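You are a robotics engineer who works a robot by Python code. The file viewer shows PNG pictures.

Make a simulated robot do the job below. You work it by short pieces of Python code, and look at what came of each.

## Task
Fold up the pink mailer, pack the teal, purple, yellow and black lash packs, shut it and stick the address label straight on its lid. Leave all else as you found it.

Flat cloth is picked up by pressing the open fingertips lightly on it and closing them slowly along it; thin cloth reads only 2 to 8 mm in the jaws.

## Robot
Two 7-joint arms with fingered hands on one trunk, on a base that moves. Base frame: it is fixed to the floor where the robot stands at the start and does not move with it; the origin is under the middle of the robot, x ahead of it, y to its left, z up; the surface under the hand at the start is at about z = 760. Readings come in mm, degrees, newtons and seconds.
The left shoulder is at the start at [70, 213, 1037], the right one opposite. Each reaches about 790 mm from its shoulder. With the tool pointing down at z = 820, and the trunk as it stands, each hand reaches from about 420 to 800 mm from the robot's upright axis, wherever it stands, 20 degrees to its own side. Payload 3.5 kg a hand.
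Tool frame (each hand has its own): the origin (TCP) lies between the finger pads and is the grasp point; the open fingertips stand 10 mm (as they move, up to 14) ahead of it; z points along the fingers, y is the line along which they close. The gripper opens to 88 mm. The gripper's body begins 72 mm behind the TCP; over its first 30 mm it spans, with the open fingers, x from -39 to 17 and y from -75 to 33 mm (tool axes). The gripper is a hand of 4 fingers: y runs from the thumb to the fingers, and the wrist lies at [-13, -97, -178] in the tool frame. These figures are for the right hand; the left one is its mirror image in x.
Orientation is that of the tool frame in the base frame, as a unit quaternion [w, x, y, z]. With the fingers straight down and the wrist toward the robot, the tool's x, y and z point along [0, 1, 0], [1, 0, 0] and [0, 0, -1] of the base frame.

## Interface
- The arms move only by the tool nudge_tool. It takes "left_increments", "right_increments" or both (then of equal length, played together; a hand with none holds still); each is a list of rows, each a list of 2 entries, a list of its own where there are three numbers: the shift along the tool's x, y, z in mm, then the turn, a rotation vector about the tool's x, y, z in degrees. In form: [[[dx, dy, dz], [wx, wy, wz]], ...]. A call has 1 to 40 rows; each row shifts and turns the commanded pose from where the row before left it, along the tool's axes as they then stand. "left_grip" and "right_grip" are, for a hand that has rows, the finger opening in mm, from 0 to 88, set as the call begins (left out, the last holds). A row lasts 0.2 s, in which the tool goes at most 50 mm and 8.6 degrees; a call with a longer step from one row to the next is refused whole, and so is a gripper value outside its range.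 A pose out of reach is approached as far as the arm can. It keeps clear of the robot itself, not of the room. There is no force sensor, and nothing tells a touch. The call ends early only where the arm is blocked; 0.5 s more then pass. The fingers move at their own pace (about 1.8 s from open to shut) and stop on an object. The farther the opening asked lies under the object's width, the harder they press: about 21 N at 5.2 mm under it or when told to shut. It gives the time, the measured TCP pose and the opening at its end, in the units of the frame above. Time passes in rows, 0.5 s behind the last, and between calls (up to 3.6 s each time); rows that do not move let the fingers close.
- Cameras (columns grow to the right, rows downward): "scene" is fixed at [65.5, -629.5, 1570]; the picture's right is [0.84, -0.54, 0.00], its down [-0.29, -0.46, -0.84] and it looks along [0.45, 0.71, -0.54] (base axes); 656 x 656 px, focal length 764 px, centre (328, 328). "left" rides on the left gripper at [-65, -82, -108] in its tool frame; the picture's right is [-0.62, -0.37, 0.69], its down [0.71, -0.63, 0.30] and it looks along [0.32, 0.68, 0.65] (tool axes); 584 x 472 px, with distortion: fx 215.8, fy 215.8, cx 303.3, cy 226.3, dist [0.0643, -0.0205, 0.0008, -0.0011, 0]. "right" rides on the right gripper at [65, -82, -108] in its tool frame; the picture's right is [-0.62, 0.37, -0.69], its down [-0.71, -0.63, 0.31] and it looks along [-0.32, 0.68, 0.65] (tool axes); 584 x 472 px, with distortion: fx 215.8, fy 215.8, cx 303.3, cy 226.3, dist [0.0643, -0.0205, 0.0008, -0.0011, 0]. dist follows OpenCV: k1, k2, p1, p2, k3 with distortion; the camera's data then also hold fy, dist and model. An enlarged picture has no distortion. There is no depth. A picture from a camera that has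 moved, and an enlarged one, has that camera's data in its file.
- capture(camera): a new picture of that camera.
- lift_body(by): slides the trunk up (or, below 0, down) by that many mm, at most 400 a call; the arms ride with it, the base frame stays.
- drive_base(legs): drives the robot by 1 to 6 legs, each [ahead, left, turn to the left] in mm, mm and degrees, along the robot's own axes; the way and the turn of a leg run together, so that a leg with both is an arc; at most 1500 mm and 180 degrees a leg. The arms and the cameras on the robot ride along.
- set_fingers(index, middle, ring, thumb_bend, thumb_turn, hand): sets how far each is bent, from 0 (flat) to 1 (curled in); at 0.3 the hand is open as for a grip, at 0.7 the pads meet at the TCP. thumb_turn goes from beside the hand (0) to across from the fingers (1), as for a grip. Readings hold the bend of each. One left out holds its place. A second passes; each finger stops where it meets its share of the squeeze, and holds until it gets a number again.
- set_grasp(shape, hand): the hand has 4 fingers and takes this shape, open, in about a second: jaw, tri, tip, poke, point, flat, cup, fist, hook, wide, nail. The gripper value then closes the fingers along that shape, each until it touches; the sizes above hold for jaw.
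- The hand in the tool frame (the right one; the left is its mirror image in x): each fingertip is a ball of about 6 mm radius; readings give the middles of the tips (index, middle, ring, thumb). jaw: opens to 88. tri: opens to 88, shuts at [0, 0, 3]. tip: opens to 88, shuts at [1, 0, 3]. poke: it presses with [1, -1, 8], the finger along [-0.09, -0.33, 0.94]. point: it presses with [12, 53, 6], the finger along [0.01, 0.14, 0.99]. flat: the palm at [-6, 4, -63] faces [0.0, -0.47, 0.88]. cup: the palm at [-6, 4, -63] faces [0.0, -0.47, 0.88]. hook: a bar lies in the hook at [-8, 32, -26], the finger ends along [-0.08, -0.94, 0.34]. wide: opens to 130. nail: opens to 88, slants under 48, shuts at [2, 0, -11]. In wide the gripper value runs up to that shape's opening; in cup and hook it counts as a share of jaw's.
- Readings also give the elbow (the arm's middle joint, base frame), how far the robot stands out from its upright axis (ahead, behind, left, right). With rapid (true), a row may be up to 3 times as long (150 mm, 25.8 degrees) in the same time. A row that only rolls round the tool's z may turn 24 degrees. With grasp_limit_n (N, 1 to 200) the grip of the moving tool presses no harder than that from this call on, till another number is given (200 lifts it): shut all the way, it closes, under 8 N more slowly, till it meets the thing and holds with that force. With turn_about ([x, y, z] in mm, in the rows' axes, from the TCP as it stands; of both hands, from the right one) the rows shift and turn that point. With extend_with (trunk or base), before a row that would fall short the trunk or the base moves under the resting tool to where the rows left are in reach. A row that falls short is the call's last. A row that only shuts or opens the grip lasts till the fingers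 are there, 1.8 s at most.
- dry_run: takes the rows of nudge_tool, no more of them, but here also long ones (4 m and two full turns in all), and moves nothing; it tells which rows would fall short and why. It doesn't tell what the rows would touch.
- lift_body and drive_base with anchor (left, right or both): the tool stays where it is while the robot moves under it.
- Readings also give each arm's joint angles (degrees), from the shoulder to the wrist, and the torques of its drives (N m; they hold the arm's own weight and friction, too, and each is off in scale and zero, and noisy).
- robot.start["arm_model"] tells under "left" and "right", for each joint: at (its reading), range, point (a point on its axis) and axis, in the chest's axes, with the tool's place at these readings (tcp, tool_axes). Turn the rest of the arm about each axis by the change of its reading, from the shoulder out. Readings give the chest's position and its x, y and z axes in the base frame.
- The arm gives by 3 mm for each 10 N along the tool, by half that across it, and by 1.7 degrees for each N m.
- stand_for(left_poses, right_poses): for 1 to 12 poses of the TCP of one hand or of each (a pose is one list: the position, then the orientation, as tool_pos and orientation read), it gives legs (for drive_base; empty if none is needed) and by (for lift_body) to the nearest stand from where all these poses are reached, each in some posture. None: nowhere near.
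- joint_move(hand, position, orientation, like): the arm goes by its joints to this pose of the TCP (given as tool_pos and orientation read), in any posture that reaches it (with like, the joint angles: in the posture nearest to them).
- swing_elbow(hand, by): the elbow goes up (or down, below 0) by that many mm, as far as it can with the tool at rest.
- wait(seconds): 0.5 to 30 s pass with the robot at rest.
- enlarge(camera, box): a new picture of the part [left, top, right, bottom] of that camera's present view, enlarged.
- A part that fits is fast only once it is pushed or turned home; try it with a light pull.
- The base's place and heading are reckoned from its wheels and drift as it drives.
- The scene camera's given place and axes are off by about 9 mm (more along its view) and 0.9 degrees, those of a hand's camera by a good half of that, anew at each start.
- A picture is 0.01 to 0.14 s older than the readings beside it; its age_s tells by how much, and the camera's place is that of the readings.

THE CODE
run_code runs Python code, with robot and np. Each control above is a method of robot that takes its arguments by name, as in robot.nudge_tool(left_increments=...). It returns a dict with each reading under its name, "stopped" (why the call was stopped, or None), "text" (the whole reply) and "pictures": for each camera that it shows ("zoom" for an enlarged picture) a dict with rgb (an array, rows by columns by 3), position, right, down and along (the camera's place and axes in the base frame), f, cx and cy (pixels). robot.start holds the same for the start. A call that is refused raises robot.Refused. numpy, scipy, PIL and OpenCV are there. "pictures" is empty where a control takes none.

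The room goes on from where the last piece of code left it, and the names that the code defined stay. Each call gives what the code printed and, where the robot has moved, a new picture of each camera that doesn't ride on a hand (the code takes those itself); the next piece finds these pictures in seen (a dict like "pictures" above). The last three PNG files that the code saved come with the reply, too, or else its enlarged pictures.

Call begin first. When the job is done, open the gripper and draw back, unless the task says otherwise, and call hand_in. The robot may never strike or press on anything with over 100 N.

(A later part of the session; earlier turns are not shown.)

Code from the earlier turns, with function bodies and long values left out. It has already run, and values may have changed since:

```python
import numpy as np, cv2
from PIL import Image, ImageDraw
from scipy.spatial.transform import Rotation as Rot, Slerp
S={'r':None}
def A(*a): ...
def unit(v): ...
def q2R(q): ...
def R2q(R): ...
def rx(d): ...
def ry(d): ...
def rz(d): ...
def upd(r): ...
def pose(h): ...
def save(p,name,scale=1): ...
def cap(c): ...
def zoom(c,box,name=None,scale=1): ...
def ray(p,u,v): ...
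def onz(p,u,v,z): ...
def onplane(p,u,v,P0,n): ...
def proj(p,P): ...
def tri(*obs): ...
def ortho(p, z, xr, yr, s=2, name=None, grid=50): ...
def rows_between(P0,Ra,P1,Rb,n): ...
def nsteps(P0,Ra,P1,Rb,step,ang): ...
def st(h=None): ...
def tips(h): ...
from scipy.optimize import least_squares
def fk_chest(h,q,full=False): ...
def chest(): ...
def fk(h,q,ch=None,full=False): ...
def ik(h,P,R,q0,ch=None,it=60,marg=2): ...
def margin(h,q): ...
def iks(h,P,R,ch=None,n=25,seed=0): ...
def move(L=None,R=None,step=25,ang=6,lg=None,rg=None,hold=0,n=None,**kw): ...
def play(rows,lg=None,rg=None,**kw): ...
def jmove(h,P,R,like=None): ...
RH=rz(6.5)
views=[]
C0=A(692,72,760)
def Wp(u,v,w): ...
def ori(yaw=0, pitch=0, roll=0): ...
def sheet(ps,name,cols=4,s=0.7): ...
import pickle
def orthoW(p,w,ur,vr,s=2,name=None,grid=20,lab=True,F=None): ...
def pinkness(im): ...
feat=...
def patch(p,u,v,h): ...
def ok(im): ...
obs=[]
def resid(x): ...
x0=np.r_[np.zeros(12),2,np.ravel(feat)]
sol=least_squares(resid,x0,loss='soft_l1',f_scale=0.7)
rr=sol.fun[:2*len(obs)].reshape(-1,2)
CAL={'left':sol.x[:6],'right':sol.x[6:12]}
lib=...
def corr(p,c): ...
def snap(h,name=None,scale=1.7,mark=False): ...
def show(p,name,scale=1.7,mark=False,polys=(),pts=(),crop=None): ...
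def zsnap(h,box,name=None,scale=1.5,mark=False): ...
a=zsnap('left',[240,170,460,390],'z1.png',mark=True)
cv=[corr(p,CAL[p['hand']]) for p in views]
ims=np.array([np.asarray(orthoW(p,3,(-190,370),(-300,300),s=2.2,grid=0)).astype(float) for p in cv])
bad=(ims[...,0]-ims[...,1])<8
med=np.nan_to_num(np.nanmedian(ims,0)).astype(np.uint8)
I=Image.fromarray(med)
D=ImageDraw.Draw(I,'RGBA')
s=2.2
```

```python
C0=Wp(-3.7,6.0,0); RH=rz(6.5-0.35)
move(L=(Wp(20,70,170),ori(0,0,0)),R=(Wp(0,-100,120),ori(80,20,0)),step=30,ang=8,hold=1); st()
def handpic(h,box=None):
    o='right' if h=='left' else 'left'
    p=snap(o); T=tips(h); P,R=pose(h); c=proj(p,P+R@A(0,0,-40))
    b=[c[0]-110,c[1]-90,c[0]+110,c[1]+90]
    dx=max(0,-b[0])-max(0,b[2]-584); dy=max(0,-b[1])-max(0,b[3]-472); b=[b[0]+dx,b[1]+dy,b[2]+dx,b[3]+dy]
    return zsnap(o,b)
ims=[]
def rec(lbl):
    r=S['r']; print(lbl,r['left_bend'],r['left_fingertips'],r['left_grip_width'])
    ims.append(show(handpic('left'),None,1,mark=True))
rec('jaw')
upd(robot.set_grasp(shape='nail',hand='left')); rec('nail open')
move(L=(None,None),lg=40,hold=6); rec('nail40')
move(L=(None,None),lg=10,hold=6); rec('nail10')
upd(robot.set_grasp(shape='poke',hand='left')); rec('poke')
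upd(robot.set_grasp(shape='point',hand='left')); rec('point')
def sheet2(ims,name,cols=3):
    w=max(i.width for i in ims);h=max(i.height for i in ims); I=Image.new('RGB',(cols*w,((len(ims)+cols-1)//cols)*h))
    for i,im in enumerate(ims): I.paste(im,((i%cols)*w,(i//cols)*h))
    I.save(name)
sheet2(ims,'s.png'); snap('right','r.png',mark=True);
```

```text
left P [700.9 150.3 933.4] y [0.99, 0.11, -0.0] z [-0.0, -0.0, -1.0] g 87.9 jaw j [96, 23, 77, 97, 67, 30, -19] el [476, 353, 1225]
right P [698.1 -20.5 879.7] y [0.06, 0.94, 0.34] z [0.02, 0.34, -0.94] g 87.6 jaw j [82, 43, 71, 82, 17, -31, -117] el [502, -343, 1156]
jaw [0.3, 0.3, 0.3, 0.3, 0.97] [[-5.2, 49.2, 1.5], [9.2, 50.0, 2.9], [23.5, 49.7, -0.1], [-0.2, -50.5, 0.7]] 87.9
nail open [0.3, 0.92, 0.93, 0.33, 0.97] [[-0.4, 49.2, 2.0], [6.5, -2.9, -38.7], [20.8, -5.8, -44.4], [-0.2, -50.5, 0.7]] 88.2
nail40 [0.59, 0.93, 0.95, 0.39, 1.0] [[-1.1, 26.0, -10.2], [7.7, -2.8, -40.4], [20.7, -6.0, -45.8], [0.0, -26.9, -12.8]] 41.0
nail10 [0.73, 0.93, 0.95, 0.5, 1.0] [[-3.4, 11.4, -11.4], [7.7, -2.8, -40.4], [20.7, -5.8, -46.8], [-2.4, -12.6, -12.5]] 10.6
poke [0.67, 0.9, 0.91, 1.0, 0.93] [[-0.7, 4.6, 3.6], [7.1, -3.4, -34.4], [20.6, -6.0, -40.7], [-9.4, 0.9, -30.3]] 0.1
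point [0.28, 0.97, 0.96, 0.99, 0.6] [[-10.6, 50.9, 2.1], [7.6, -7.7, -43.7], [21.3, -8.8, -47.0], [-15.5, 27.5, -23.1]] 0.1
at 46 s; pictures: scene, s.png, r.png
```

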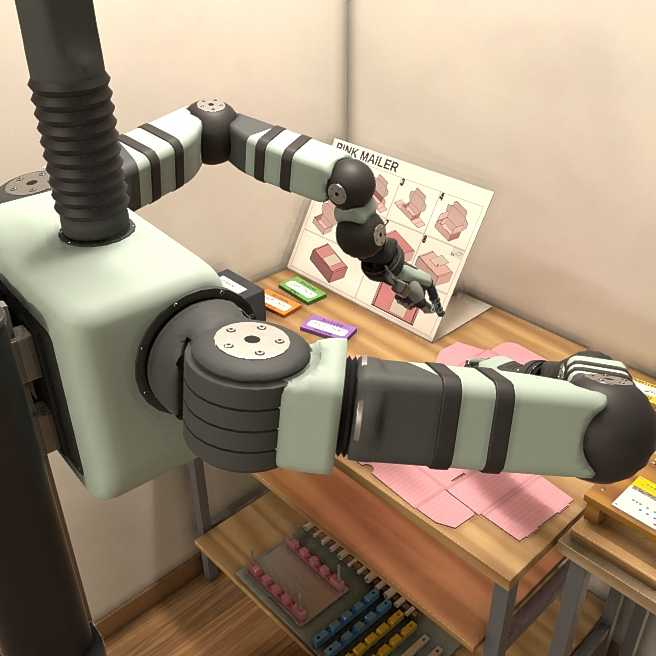

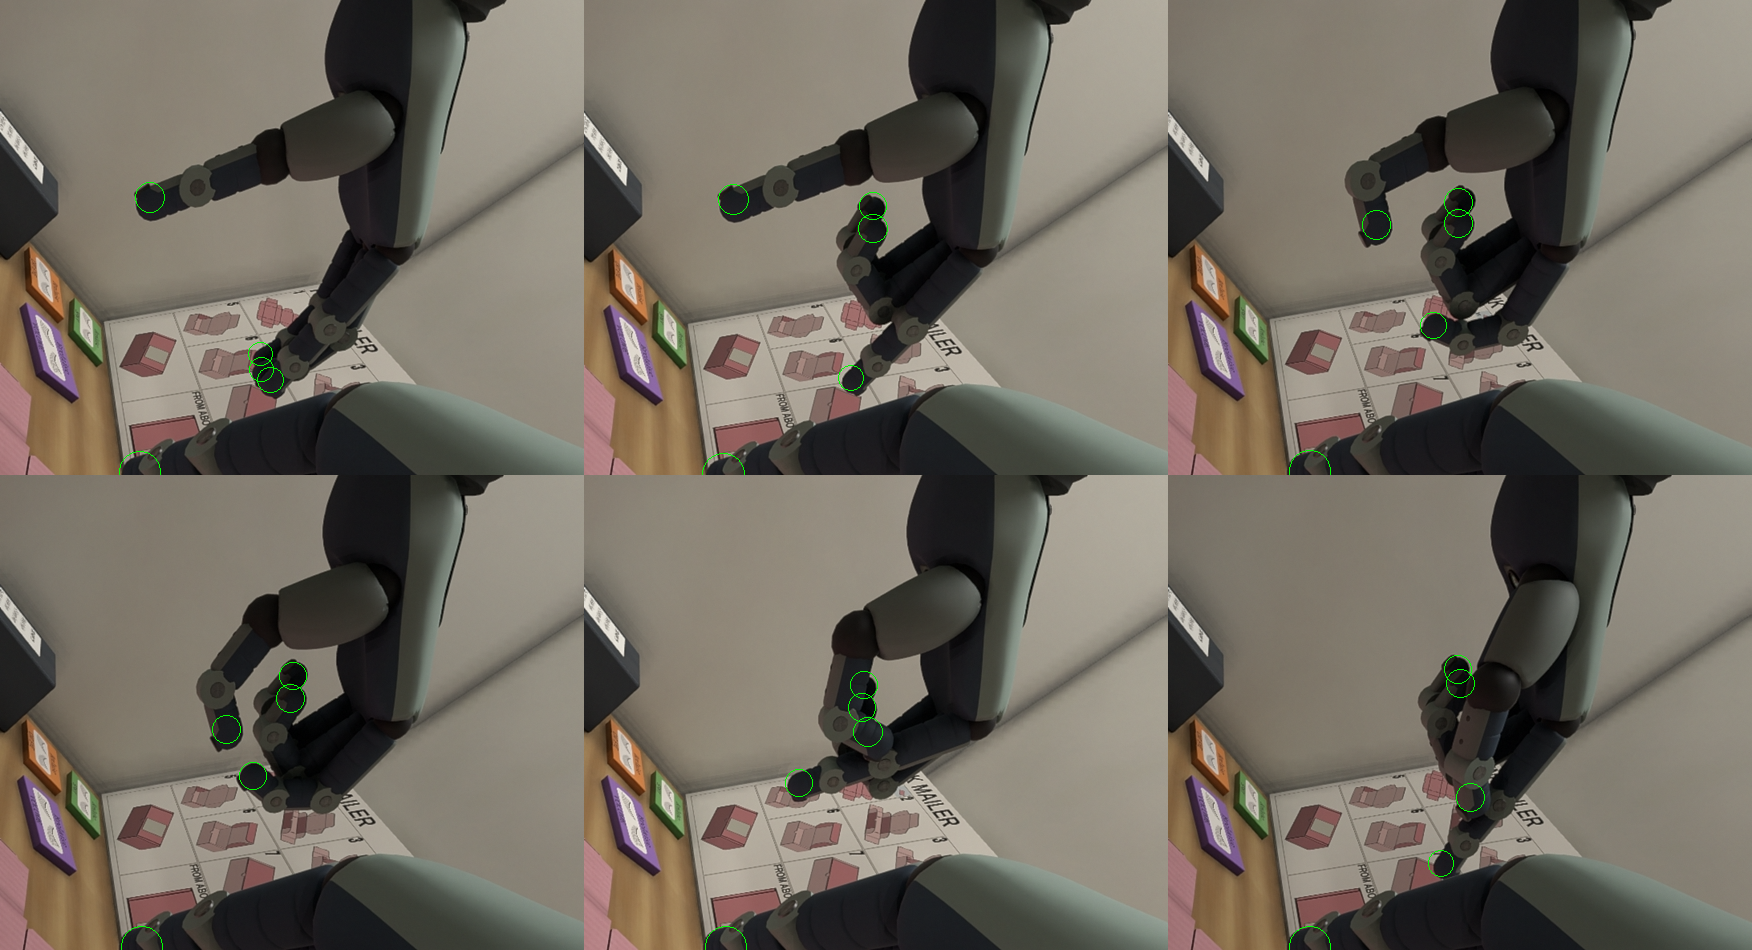

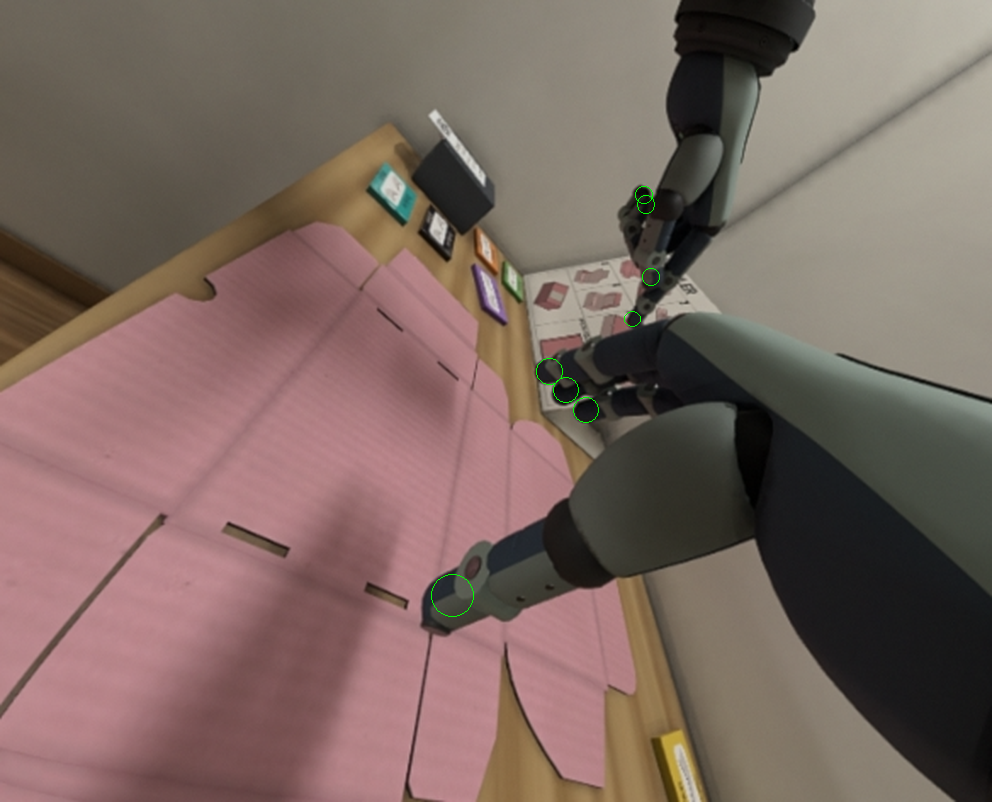

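```python
lib=r'''
def upright(p,X,half,size=800,up=(0,0,1)):
    """virtual camera at p's place looking at X, field +-half mm at X's distance"""
    o=np.array(p['position']); d=np.array(X,float)-o; dist=np.linalg.norm(d); al=d/dist
    ri=unit(np.cross(al,up)); dn=np.cross(al,ri); f=size/2*dist/half
    q={'position':o,'right':ri,'down':dn,'along':al,'f':f,'cx':size/2-.5,'cy':size/2-.5,'tips':p.get('tips',{})}
    u,v=np.meshgrid(np.arange(size),np.arange(size)); D=((u-q['cx'])/f)[...,None]*ri+((v-q['cy'])/f)[...,None]*dn+al
    uv=proj(p,o+D*300).astype(np.float32)
    q['rgb']=cv2.remap(np.asarray(p['rgb']).astype(np.uint8),uv[...,0],uv[...,1],cv2.INTER_CUBIC); return q
def look(h,X,half,name=None,size=800,mark=False,polys=(),pts=(),up=(0,0,1)):
    p=snap(h); H,W=p['rgb'].shape[:2]; q=upright(p,X,half,size,up)
    cs=np.array([q['position']+300*ray(q,a,b) for a in (0,size/2,size) for b in (0,size/2,size)]); uv=proj(p.get('raw',p),cs)
    b=[max(0,uv[:,0].min()-4),max(0,uv[:,1].min()-4),min(W,uv[:,0].max()+4),min(H,uv[:,1].max()+4)]
    if max((b[2]-b[0])/W,(b[3]-b[1])/H)<0.75 and b[2]-b[0]>10 and b[3]-b[1]>10:
        try:
            z=zsnap(h,b); q2=upright(z,X,half,size,up); m=q2['rgb'].sum(-1)==0
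            m=cv2.dilate(m.astype(np.uint8),np.ones((9,9)))>0
            q2['rgb'][m]=q['rgb'][m]; q=q2
        except robot.Refused as e: print(e)
    q['im']=show(q,name,1,mark=mark,polys=polys,pts=pts); return q
def sheet2(ims,name,cols=3):
    w=max(i.width for i in ims);h=max(i.height for i in ims); I=Image.new('RGB',(cols*w,((len(ims)+cols-1)//cols)*h))
    for i,im in enumerate(ims): I.paste(im,((i%cols)*w,(i//cols)*h))
    I.save(name)
'''
open('/workdir/lib5.py','w').write(lib); exec(lib)
move(R=(Wp(-10,-70,70),ori(70,20,0)),hold=1)
upd(robot.set_grasp(shape='nail',hand='left'))
ims=[]
for g in [60,46,25,0]:
    move(L=(None,None),lg=g,hold=6); print(g,S['r']['left_bend'],S['r']['left_fingertips'])
    P,R=pose('left'); ims.append(look('right',P+R@A(0,0,-20),55,size=600,mark=True)['im'])
sheet2(ims,'s1.png',2)
upd(robot.set_grasp(shape='jaw',hand='left'))
ims=[]; FK_F={}
for b in [0,0.1,0.2,0.3,0.4,0.5,0.6,0.7]:
    upd(robot.set_fingers(index=b,middle=b,ring=b,thumb_bend=min(b,0.6),hand='left')); print(b,S['r']['left_bend'],S['r']['left_fingertips']); FK_F[b]=S['r']['left_fingertips']
    if b in (0,0.2,0.5,0.7):
        P,R=pose('left'); ims.append(look('right',P+R@A(0,0,-40),110,size=600,mark=True)['im'])
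sheet2(ims,'s2.png',2)
```

```text
60 [0.46, 0.93, 0.95, 0.38, 1.0] [[-0.4, 35.7, -3.9], [6.6, -3.1, -39.3], [20.8, -6.4, -46.8], [-0.6, -36.1, -5.0]]
46 [0.56, 0.93, 0.95, 0.38, 1.0] [[0.1, 29.1, -11.0], [6.9, -3.8, -39.9], [21.0, -5.9, -45.9], [-1.6, -29.9, -10.8]]
25 [0.7, 0.93, 0.95, 0.5, 1.0] [[-2.6, 19.5, -10.9], [6.9, -3.8, -39.9], [20.5, -6.0, -46.9], [-1.0, -19.2, -11.1]]
0 [0.77, 1.0, 1.0, 0.54, 1.0] [[-3.7, 2.3, -10.7], [6.9, -1.4, -48.9], [21.8, -5.4, -53.9], [-2.7, -4.7, -11.9]]
0 [0.23, 0.07, 0.0, 0.01, 0.97] [[-7.2, 57.4, -1.0], [9.3, 81.9, -10.9], [26.5, 82.0, -18.8], [2.0, -65.9, -6.7]]
0.1 [0.14, 0.1, 0.09, 0.12, 1.0] [[-7.7, 66.7, -7.2], [8.7, 78.4, -7.1], [25.6, 72.6, -11.1], [2.7, -62.8, -4.7]]
0.2 [0.22, 0.2, 0.19, 0.23, 0.98] [[-6.9, 58.1, -2.4], [8.6, 63.9, -0.3], [25.2, 63.3, -4.9], [-0.4, -56.7, -1.4]]
0.3 [0.3, 0.3, 0.3, 0.3, 0.97] [[-4.5, 48.5, 1.9], [9.1, 49.9, 3.3], [23.0, 50.0, -0.4], [0.5, -50.2, 0.7]]
0.4 [0.31, 0.4, 0.39, 0.41, 0.97] [[-5.7, 47.3, 2.8], [9.4, 38.4, 3.4], [23.2, 41.3, -0.4], [-1.8, -40.3, 1.9]]
0.5 [0.42, 0.5, 0.5, 0.5, 0.98] [[-4.5, 35.6, 5.4], [9.0, 28.2, 3.6], [22.3, 28.5, 0.1], [-3.1, -29.2, 1.6]]
0.6 [0.6, 0.59, 0.6, 0.61, 0.98] [[-5.3, 17.7, 2.9], [8.2, 16.9, 3.6], [23.0, 17.5, -0.2], [-4.0, -18.2, 2.5]]
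0.7 [0.7, 0.7, 0.7, 0.62, 0.98] [[-5.0, 6.4, 3.7], [10.4, 5.8, 2.8], [22.9, 6.4, 0.5], [-4.0, -18.2, 2.5]]
at 67 s; pictures: scene, s1.png, s2.png
```

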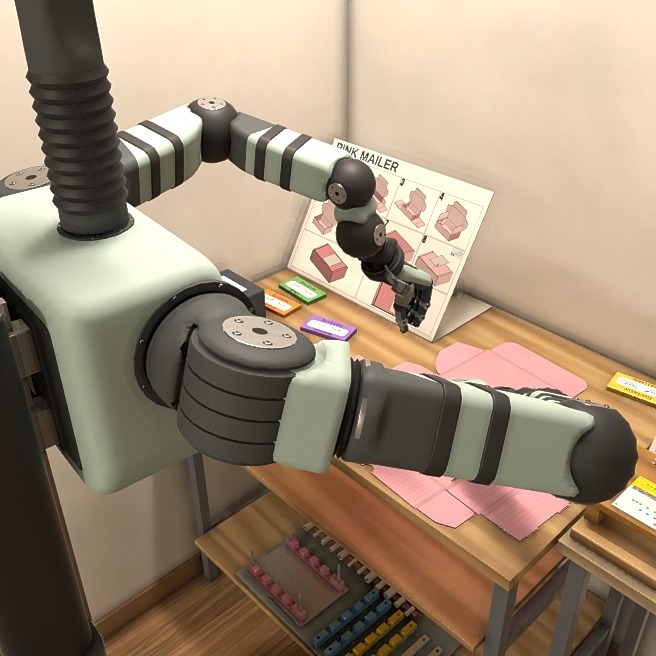

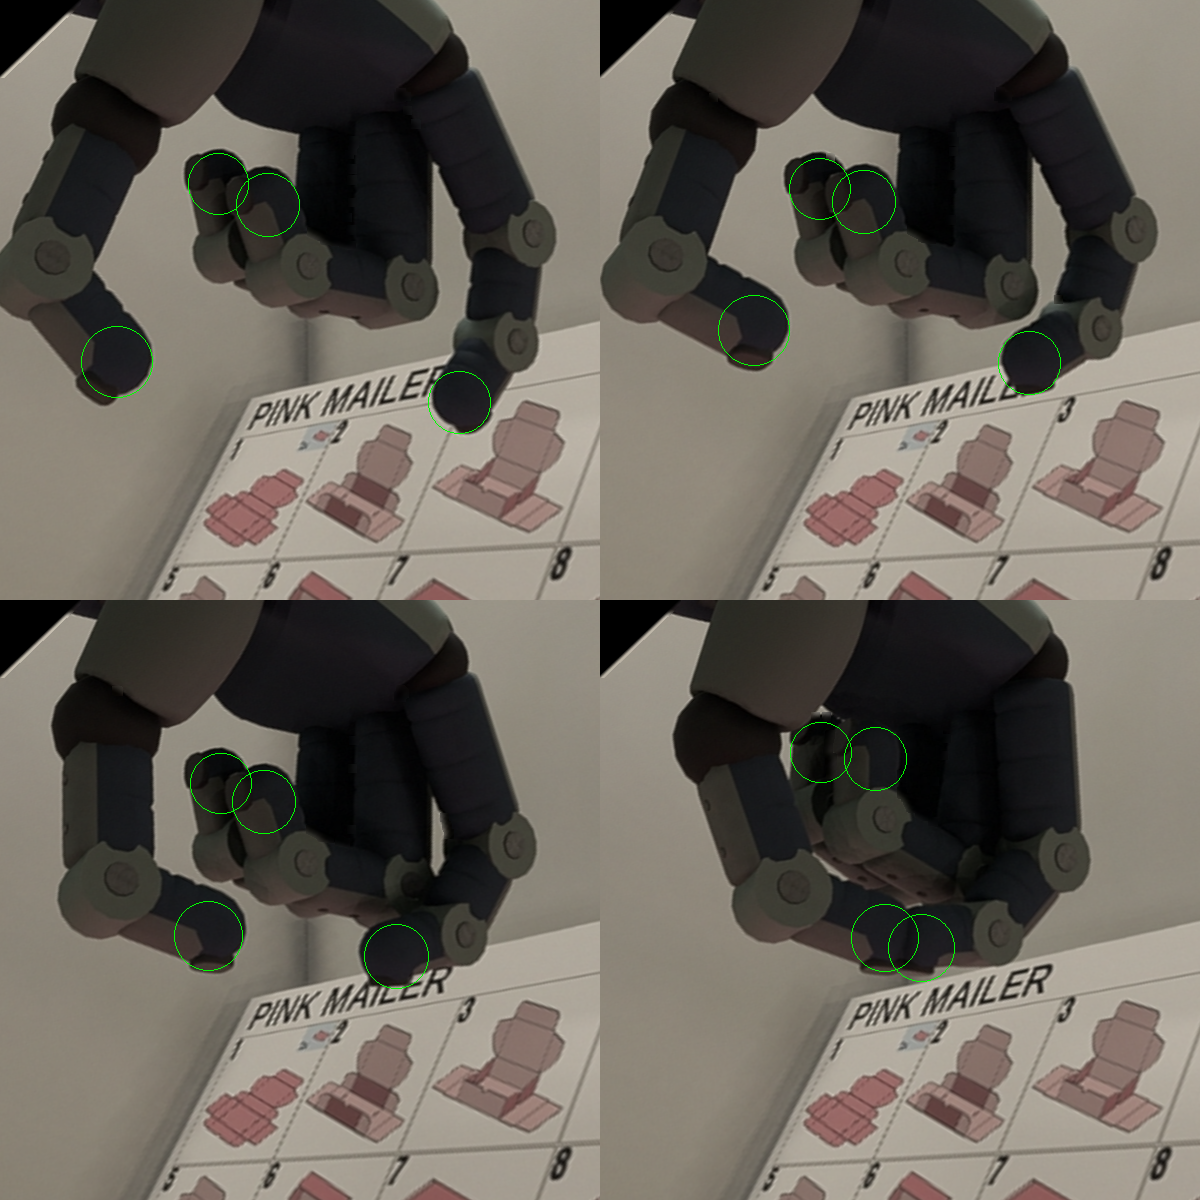

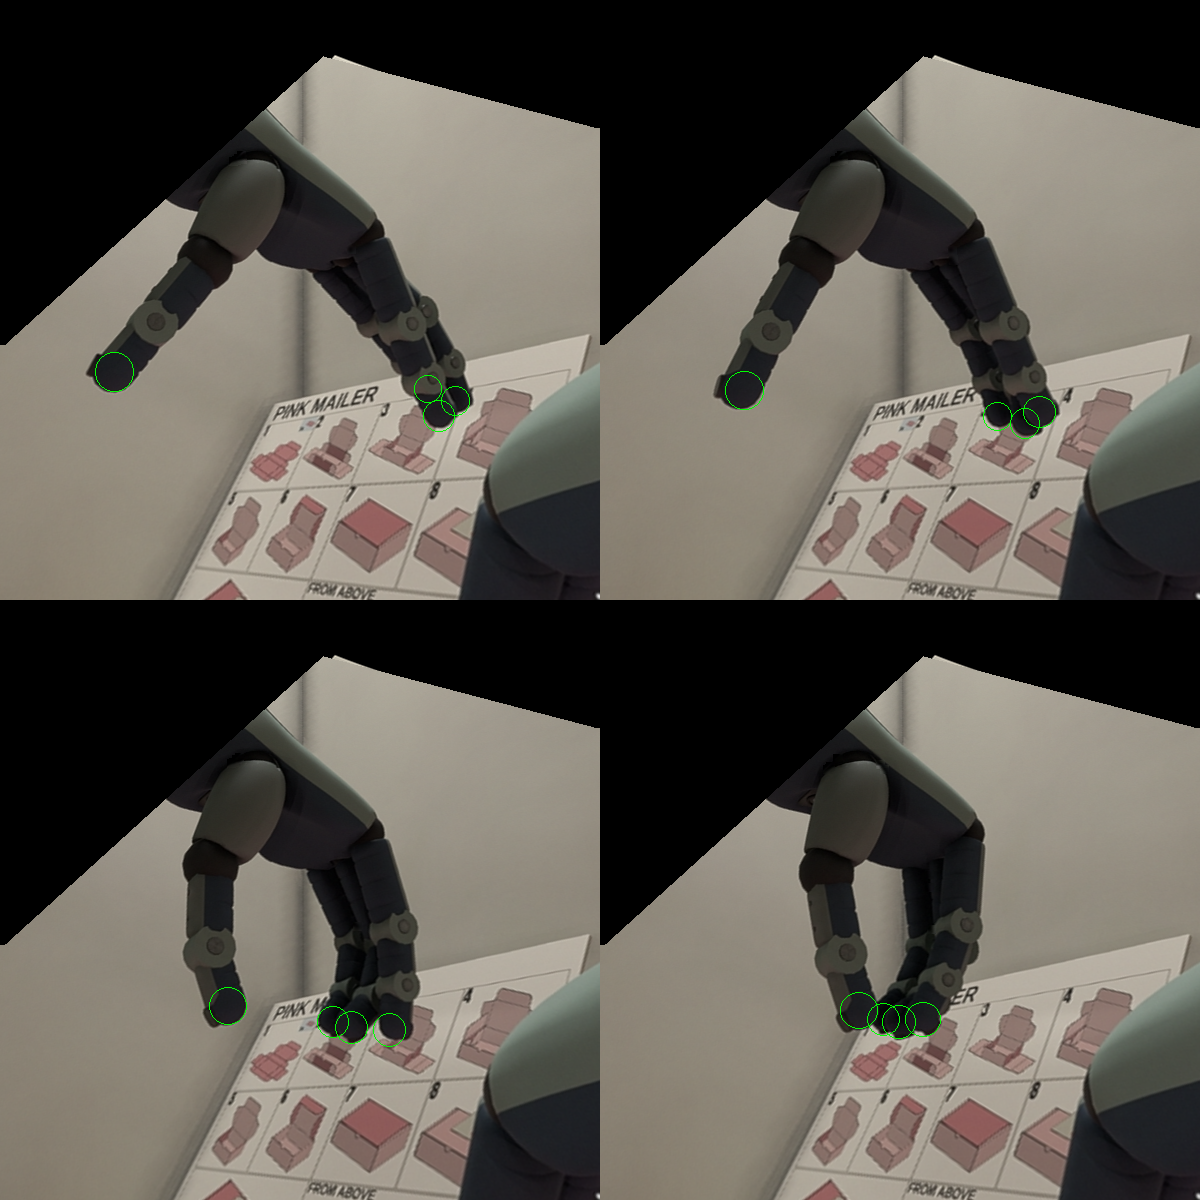

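```python
lib=r'''
def toW(X): return (np.array(X)-C0)@RH
def tipsW(h): return toW(tips(h))
def dmove(h,dW,n=1,hold=0,g=None,**kw):
    P,R=pose(h); d=R.T@(RH@np.array(dW,float))/n
    return play({h:[[[float(x) for x in d],[0,0,0]]]*n+[[[0,0,0],[0,0,0]]]*hold},lg=g if h=='left' else None,rg=g if h=='right' else None,**kw)
def force(h,tau0):
    q=S['r'][h+'_joint angles']; p,r,pts,axs=fk(h,q,None,True); J=np.cross(axs,p-pts)/1000
    dt=np.array(S['r'][h+'_joint torques'])-tau0; w=A(1,1,1.5,1.5,6,6,6)
    return RH.T@np.linalg.lstsq(J*w[:,None],dt*w,rcond=None)[0]
def tau(h): return np.array(S['r'][h+'_joint torques'])
def at(Xw,R,off):
    """TCP pose putting tool-frame point off at work point Xw"""
    return (Wp(*Xw)-R@np.array(off,float),R)
'''
open('/workdir/lib6.py','w').write(lib); exec(lib)
upd(robot.set_grasp(shape='poke',hand='left')); 
POKE={'left':A(-0.7,4.6,3.6),'right':A(0.7,4.6,3.6)}
move(R=(Wp(-30,-110,80),ori(60,10,0)),hold=1)
move(L=at((0,40,40),ori(-30,0,0),POKE['left']),hold=1)
move(L=at((0,40,20),ori(-30,0,0),POKE['left']),hold=1,step=5)
print(S['r']['left_fingertips'])
dmove('left',(0,0,-2)); t0=tau('left')
for i in range(14):
    dmove('left',(0,0,-1)); F=force('left',t0)
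    print(i,toW(pose('left')[0]),tipsW('left')[0],S['r']['left_fingertips'][0],F)
    if abs(F[2])>7: break
look('right',tips('left')[0],50,'z1.png',mark=True);
```

```text
[[-1.8, 0.6, 2.3], [7.3, -3.0, -40.1], [20.9, -5.3, -47.1], [-5.2, -1.7, -33.8]]
0 [-1.4 44.3 21.5] [-1.8 42.4 19.2] [-1.8, 0.6, 2.3] [0.1 0.5 0.6]
1 [-1.6 43.2 20.8] [-2.  41.3 18.5] [-1.8, 0.6, 2.3] [0.  0.5 0.2]
2 [-1.6 43.2 20.8] [-2.  41.3 18.5] [-1.8, 0.6, 2.3] [-0.6  0.8  1.3]
3 [ 0.4 43.4 18.6] [ 0.  41.5 16.3] [-1.8, 0.6, 2.3] [ 0.4 -0.2 -0.6]
4 [-1.  42.8 17.2] [-1.4 40.9 14.9] [-1.8, 0.6, 2.3] [ 1.2 -0.1 -1.1]
5 [-0.4 43.4 16.6] [-0.8 41.6 14.3] [-1.8, 0.6, 2.3] [ 0.4  0.1 -0.4]
6 [-0.7 43.9 13.9] [-1.1 42.  11.6] [-1.8, 0.6, 2.3] [0.1 0.4 0.2]
7 [-1.  43.9 12.8] [-1.4 42.1 10.5] [-1.8, 0.6, 2.3] [-0.3  0.5  0.1]
8 [-0.5 42.9 12.8] [-0.8 41.  10.5] [-1.8, 0.6, 2.3] [ 0.9 -0.6 -1.7]
9 [-0.8 42.5 12.6] [-1.2 40.6 10.3] [-1.8, 0.6, 2.3] [-1.5  1.4 -0. ]
10 [-0.9 42.6 12.6] [-1.3 40.7 10.3] [-1.8, 0.6, 2.3] [-0.5  1.1 -1.7]
11 [-0.2 42.3 12.4] [-0.9 40.9  9.4] [-1.6, 0.1, 3.0] [-0.1  0.4 -4.3]
12 [ 0.4 42.6 12.2] [-0.7 41.1 10.7] [-1.8, -0.3, 1.5] [-0.5  0.5 -7.8]
at 79 s; pictures: scene, z1.png
```

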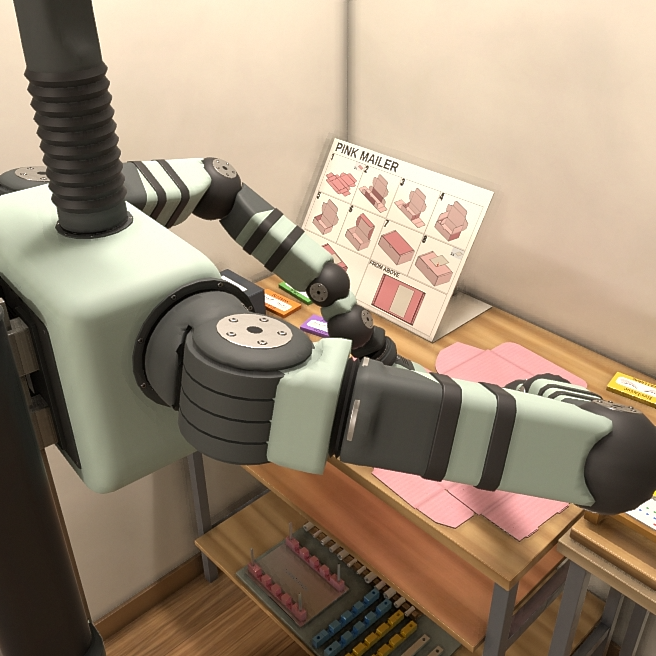

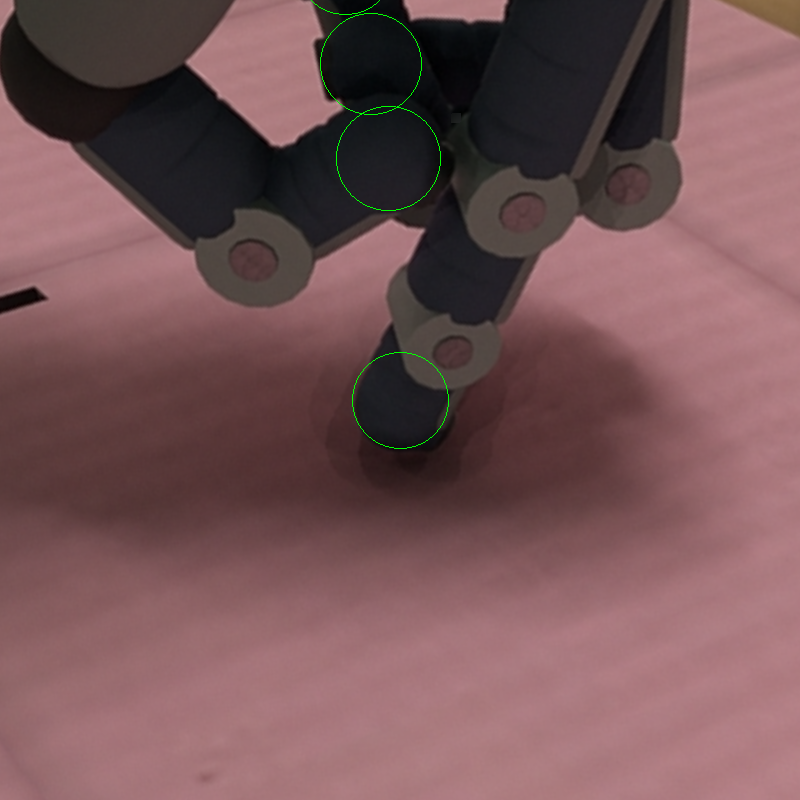

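```python
lib=r'''
CMD={}
def sync(*hs):
    for h in hs or ('left','right'): CMD[h]=pose(h)
_play=play
def play(rows,lg=None,rg=None,**kw):
    r=_play(rows,lg,rg,**kw)
    for h,rr in rows.items():
        if h in CMD:
            P,R=CMD[h]
            for d,w in rr: P=P+R@np.array(d,float); R=R@Rot.from_rotvec(np.radians(w)).as_matrix()
            CMD[h]=(P,R)
    if r['stopped']: sync(*rows.keys()); raise RuntimeError('stopped: '+str(r['stopped']))
    return r
def go(L=None,R=None,step=25,ang=6,lg=None,rg=None,hold=0,n=None,**kw):
    """L,R: pose or list of poses (equal length or single), from the commanded pose"""
    T={h:(t if isinstance(t,list) else [t]) for h,t in (('left',L),('right',R)) if t is not None}
    K=max(len(t) for t in T.values()); cur={h:CMD[h] for h in T}; rows={h:[] for h in T}
    for k in range(K):
        seg={}
        for h,t in T.items():
            P,Rm=t[min(k,len(t)-1)]; seg[h]=(cur[h][0],cur[h][1],cur[h][0] if P is None else np.array(P,float),cur[h][1] if Rm is None else Rm)
        m=n or max(nsteps(*s,step,ang) for s in seg.values())
        for h,s in seg.items(): rows[h]+=rows_between(*s,m); cur[h]=(s[2],s[3])
    for h in rows: rows[h]+=[[[0,0,0],[0,0,0]]]*hold
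    return play(rows,lg,rg,**kw)
def dgo(L=None,R=None,**kw):
    f=lambda h,d: None if d is None else (CMD[h][0]+RH@np.array(d,float),None)
    return go(f('left',L),f('right',R),**kw)
def err(h):
    P,R=pose(h); return RH.T@(P-CMD[h][0]), RH.T@np.degrees(Rot.from_matrix(R@CMD[h][1].T).as_rotvec())
def shape(h,s): upd(robot.set_grasp(shape=s,hand=h))
def grip(h,g,hold=5,**kw): return play({h:[[[0,0,0],[0,0,0]]]*hold},lg=g if h=='left' else None,rg=g if h=='right' else None,**kw)
def ftip(h,i): return np.array(S['r'][h+'_fingertips'][i])
def touch(h,d=(0,0,-1),F=4,maxn=15,i=0,verbose=False,pre=True):
    d=np.array(d,float)
    if pre: dmove(h,d*1.5)
    t0=tau(h); out=None
    for k in range(maxn):
        dmove(h,d); f=force(h,t0)
        if verbose: print(k,tipsW(h)[i],f,err(h)[0])
        if f@unit(d)>F: break
    else: print('no contact')
    print('touch',h,'tip',tipsW(h)[i],'F',f,'err',err(h)[0]); return t0
def chk(h,poses,q0=None):
    q=np.array(q0 if q0 is not None else S['r'][h+'_joint angles']); 
    for P,R in poses:
        q,e=ik(h,P,R,q); print(h,toW(P),'e',round(e,1),'m',round(margin(h,q)),np.round(q).astype(int).tolist())
'''
open('/workdir/lib7.py','w').write(lib); exec(lib)
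dmove('left',(0,0,12),n=2,hold=1); sync()
go(L=at((-45,40,22),ori(-60,15,0),ftip('left',0)),hold=1); print(err('left'))
go(L=at((-45,40,15),ori(-60,15,0),ftip('left',0)))
tl=touch('left',F=7)
shape('right','nail'); grip('right',44,8); print(S['r']['right_fingertips'])
TH=ftip('right',3)
chk('right',[at((-145,-40,10),ori(y,5,0),TH) for y in (0,15,30,45)])
st()
```

```text
(array([-2.3,  0.6,  0.9]), array([-0.4, -0.1, -0.4]))
touch left tip [-45.4  40.6   7.7] F [ -0.7  -1.4 -10.8] err [-0.8  0.5  5.2]
[[0.8, 28.0, -10.2], [-6.8, -3.4, -39.5], [-21.0, -6.3, -47.2], [0.7, -28.8, -10.1]]
right [-115.4  -40.7    2.4] e 0.0 m 37 [48, 28, 86, 107, 19, 78, -67]
right [-116.3  -33.     2.4] e 0.0 m 36 [59, 29, 72, 108, 15, 65, -71]
right [-119.   -25.8    2.4] e 0.1 m 36 [68, 29, 61, 108, 7, 51, -79]
right [-123.6  -19.6    2.4] e 0.1 m 38 [72, 30, 56, 106, 4, 37, -89]
left P [637.3 113.7 770.2] y [0.56, -0.78, 0.27] z [0.16, -0.22, -0.96] g 0.2 poke j [76, 33, 51, 89, -9, 3, -102] el [436, 402, 1123]
right P [669.3 -36.9 841.1] y [0.39, 0.9, 0.18] z [0.08, 0.16, -0.98] g 43.8 nail j [78, 48, 71, 98, 17, 0, -106] el [486, -366, 1151]
at 93 s; pictures: scene
```

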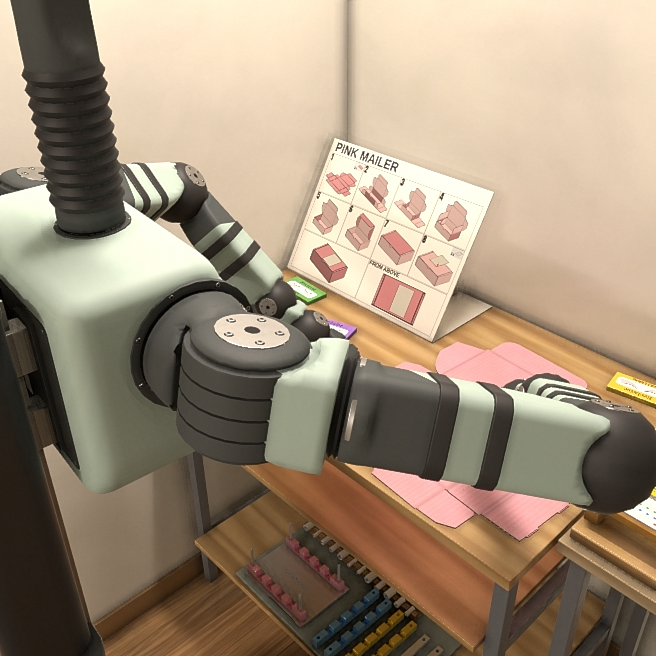

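```python
Rr=ori(10,5,0)
go(R=[at((-120,-70,70),Rr,TH),at((-139,-45,30),Rr,TH),at((-139,-45,14),Rr,TH)],hold=1); print(err('right'),tipsW('right')[[0,3]])
tr=touch('right',F=2,i=3,verbose=True)
a=look('left',tips('right')[3],40,size=700,mark=True); b=look('right',tips('right')[3],30,size=700,mark=True); sheet2([a['im'],b['im']],'s.png',2)
snap('left','l.png');
```

```text
(array([ 0.1, -0.3,  0.8]), array([-0.2,  0.2,  0. ])) [[ -83.1  -35.3   19.7]
 [-138.9  -45.3   14.9]]
0 [-138.8  -45.3   13.6] [-0.8 -0.8  1. ] [ 0.2 -0.3  2. ]
1 [-140.1  -43.8   12.7] [-1.2 -0.6  1.7] [-1.2  1.2  2.2]
2 [-139.   -43.6   10.4] [-0.7 -1.   1.5] [-0.   1.4  0.9]
3 [-138.6  -43.2   10.2] [ 0.3  0.3 -0.6] [0.4 1.7 1.7]
4 [-139.   -43.     7.8] [-0.2  0.3 -0.2] [0.  1.9 0.3]
5 [-138.9  -43.4    5.8] [ 0.5  0.1 -0.4] [ 0.1  1.5 -0.7]
6 [-138.9  -43.5    5.8] [-1.  -0.8  1.1] [0.1 1.5 0.3]
7 [-139.2  -44.2    4.9] [ 0.  -0.6 -1.2] [-0.2  0.7  0.4]
8 [-138.9  -44.2    6.5] [ 0.6 -0.3 -3.3] [-0.2  0.9  1.3]
touch right tip [-138.9  -44.2    6.5] F [ 0.6 -0.3 -3.3] err [-0.2  0.9  1.3]
at 102 s; pictures: scene, s.png, l.png
```

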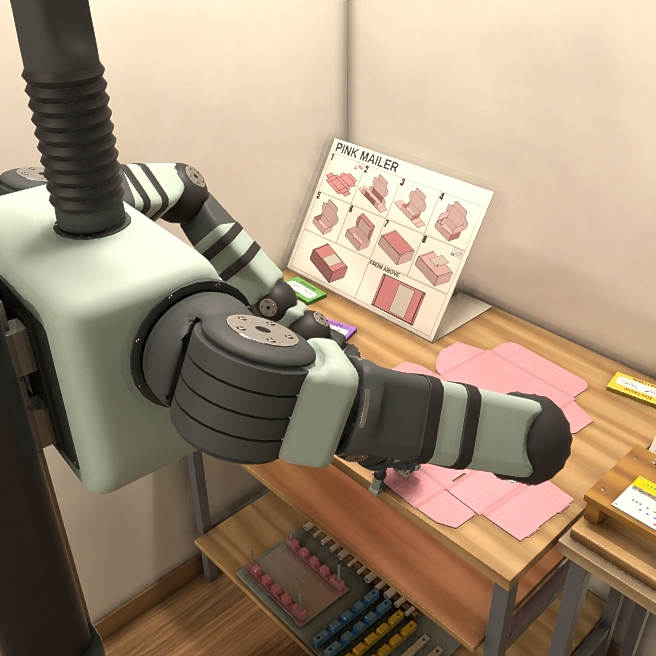

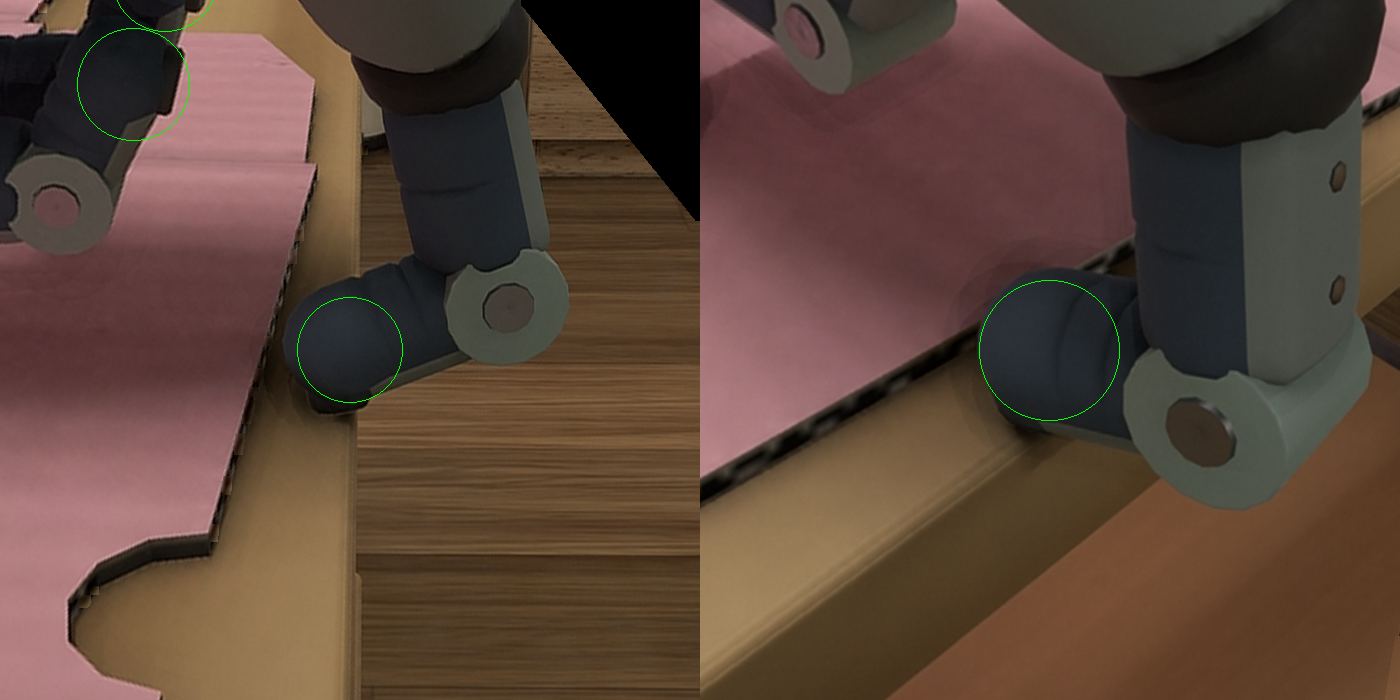

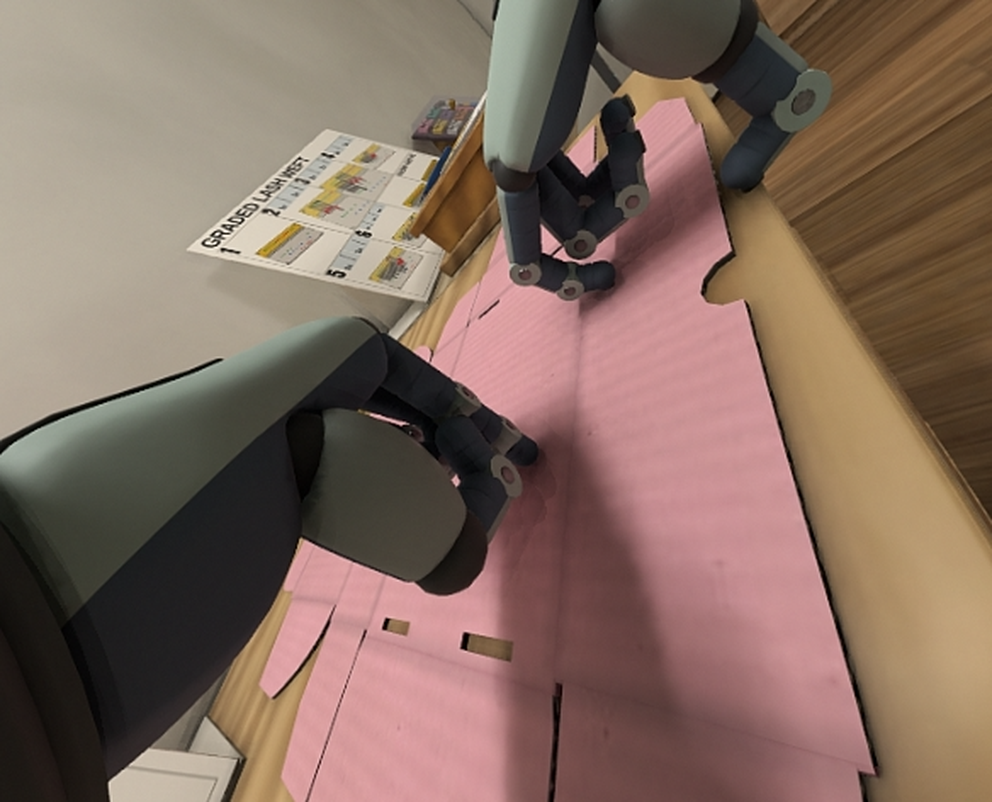

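```python
for k in range(9):
    dmove('right',(1,0,0)); f=force('right',tr); print(k,tipsW('right')[3],f,err('right')[0])
    if f[0]>5.5: break
a=look('left',tips('right')[3],40,size=700,mark=True)
for k in range(4):
    dmove('right',(0.4,0,3)); f=force('right',tr); print(k,tipsW('right')[3],f,err('right')[0])
b=look('left',tips('right')[3],40,size=700,mark=True); sheet2([a['im'],b['im']],'s.png',2)
```

```text
0 [-137.5  -45.5    5.8] [ 2.2  0.4 -5. ] [0.8 0.1 0.8]
1 [-137.   -45.3    6.9] [ 2.5  0.2 -4.8] [0.4 0.3 1.8]
2 [-135.9  -44.6    6.5] [ 2.   0.  -4.7] [0.4 0.8 1.2]
3 [-135.8  -45.1    6.7] [ 2.9  0.4 -5.9] [-0.4  0.8  1.3]
4 [-134.1  -45.6    5.2] [ 2.5  0.3 -5.5] [-0.1 -0.   0.9]
5 [-133.6  -46.4    6.1] [ 4.3  1.1 -8.4] [-0.5 -0.8  1.8]
6 [-134.4  -45.5    6.9] [ 6.3  1.9 -8.4] [-0.9 -0.   2.5]
0 [-132.9  -45.     8.2] [3.1 0.3 0.6] [-0.7 -0.7  0.2]
1 [-130.3  -44.1    9. ] [3.3 0.8 0. ] [-0.2  1.8 -1.2]
2 [-129.1  -45.1   15.6] [-1.  -0.6  1.3] [1.3 1.4 1. ]
3 [-129.4  -47.    17.7] [-0.6 -0.9  0.3] [ 0.5 -0.5  0. ]
at 108 s; pictures: scene, s.png
```

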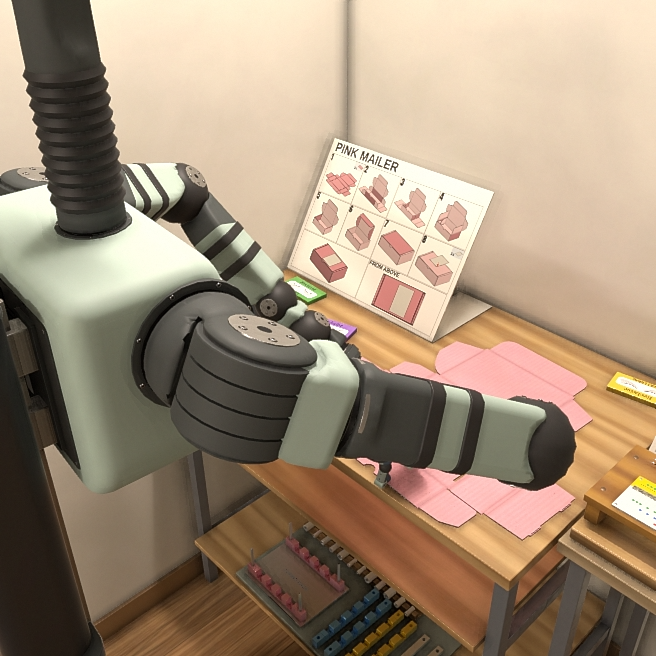

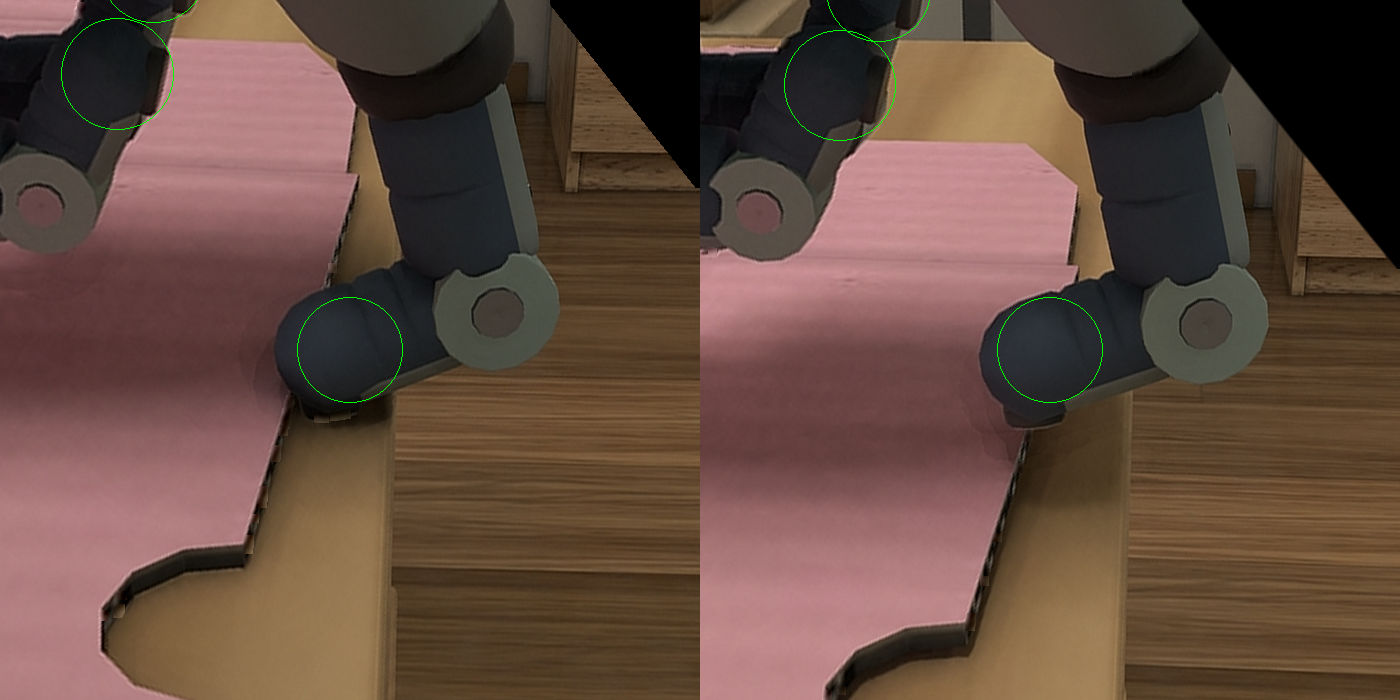

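```python
go(R=at((-140,-60,60),Rr,TH))
dgo(L=(0,0,50))
shape('left','jaw'); 
go(L=(Wp(-10,50,70),ori(-80,0,0)),hold=1)
lib=r'''
# blank model (flat coordinates: a along depth, b lateral)
HB=66.7; HS=108.0; HW=63.0; EH=106.0; TH_=2.0
def blank_polys():
    P={}
    P['base']=[(-HB,-HS),(-HB,HS),(HB,HS),(HB,-HS)]
    P['front']=[(-HB,-EH),(-HB-HW,-EH),(-HB-HW,EH),(-HB,EH)]
    P['back']=[(HB,-EH),(HB+HW,-EH),(HB+HW,EH),(HB,EH)]
    P['lid']=[(129.7,-96.5),(257.5,-96.5),(257.5,96.5),(129.7,96.5)]
    P['tuck']=[(257.5,-92),(300,-92),(311,-86),(315.5,-75),(315.5,75),(311,86),(300,92),(257.5,92)]
    for s,n in ((1,'L'),(-1,'R')):
        P['fe'+n]=[(-69,s*EH),(-69,s*167),(-111,s*167),(-125,s*143),(-127.5,s*EH)]
        P['be'+n]=[(69,s*EH),(69,s*167),(111,s*167),(125,s*143),(127.5,s*EH)]
        P['side'+n]=[(-67.5,s*HS),(-67.5,s*171),(67.5,s*171),(67.5,s*HS)]
        P['spine'+n]=[(-64,s*171),(-64,s*177.5),(64,s*177.5),(64,s*171)]
        P['inner'+n]=[(-64,s*177.5),(-61,s*239),(61,s*239),(64,s*177.5)]
        P['dust'+n]=[(131,s*96.5),(135,s*110),(146,s*125),(186,s*150.5),(233,s*150.5),(251,s*96.5)]
        P['s1'+n]=[(21,s*99.5),(21,s*104.5),(49,s*104.5),(49,s*99.5)]
        P['s2'+n]=[(-21,s*99.5),(-21,s*104.5),(-49,s*104.5),(-49,s*99.5)]
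    return P
def hinge(p,ax,deg):
    R=Rot.from_rotvec(unit(ax)*np.radians(deg)).as_matrix(); T=np.eye(4); T[:3,:3]=R; T[:3,3]=np.array(p)-R@np.array(p); return T
def blank_T(a):
    g=lambda k:a.get(k,0); h=1.2; T={'base':np.eye(4)}
    T['front']=hinge((-HB,0,h),(0,1,0),g('front')); T['back']=hinge((HB,0,h),(0,-1,0),g('back'))
    T['lid']=T['back']@hinge((129.7,0,h),(0,-1,0),g('lid')); T['tuck']=T['lid']@hinge((257.5,0,h),(0,-1,0),g('tuck'))
    for s,n in ((1,'L'),(-1,'R')):
        T['fe'+n]=T['front']@hinge((0,s*EH,h),(s,0,0),g('fe'+n)); T['be'+n]=T['back']@hinge((0,s*EH,h),(s,0,0),g('be'+n))
        T['side'+n]=hinge((0,s*HS,h),(s,0,0),g('side'+n)); T['spine'+n]=T['side'+n]@hinge((0,s*171,h),(s,0,0),g('spine'+n))
        T['inner'+n]=T['spine'+n]@hinge((0,s*177.5,h),(s,0,0),g('inner'+n)); T['dust'+n]=T['lid']@hinge((0,s*96.5,h),(s,0,0),g('dust'+n))
        T['s1'+n]=T['s2'+n]=np.eye(4)
    return T
def model(a={},only=None):
    T=blank_T(a); out=[]
    for k,pl in blank_polys().items():
        if only and not any(k.startswith(o) for o in only): continue
        X=np.array([(x,y,2.2,1) for x,y in pl+[pl[0]]])@T[k].T; out.append(X[:,:3]@RH.T+C0)
    return out
def mpt(k,x,y,a,z=2.2): return (blank_T(a)[k]@A(x,y,z,1))[:3]
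def shiftW(du,dv,dth):
    global C0,RH
    C0=Wp(du,dv,0); RH=RH@rz(dth)
'''
open('/workdir/lib8.py','w').write(lib); exec(lib)
C00,RH00=C0.copy(),RH.copy()
p=snap('left'); show(p,'l.png',2,polys=model()); p=snap('right'); show(p,'r.png',2,polys=model());
```

```text
at 112 s; pictures: scene, l.png, r.png
```

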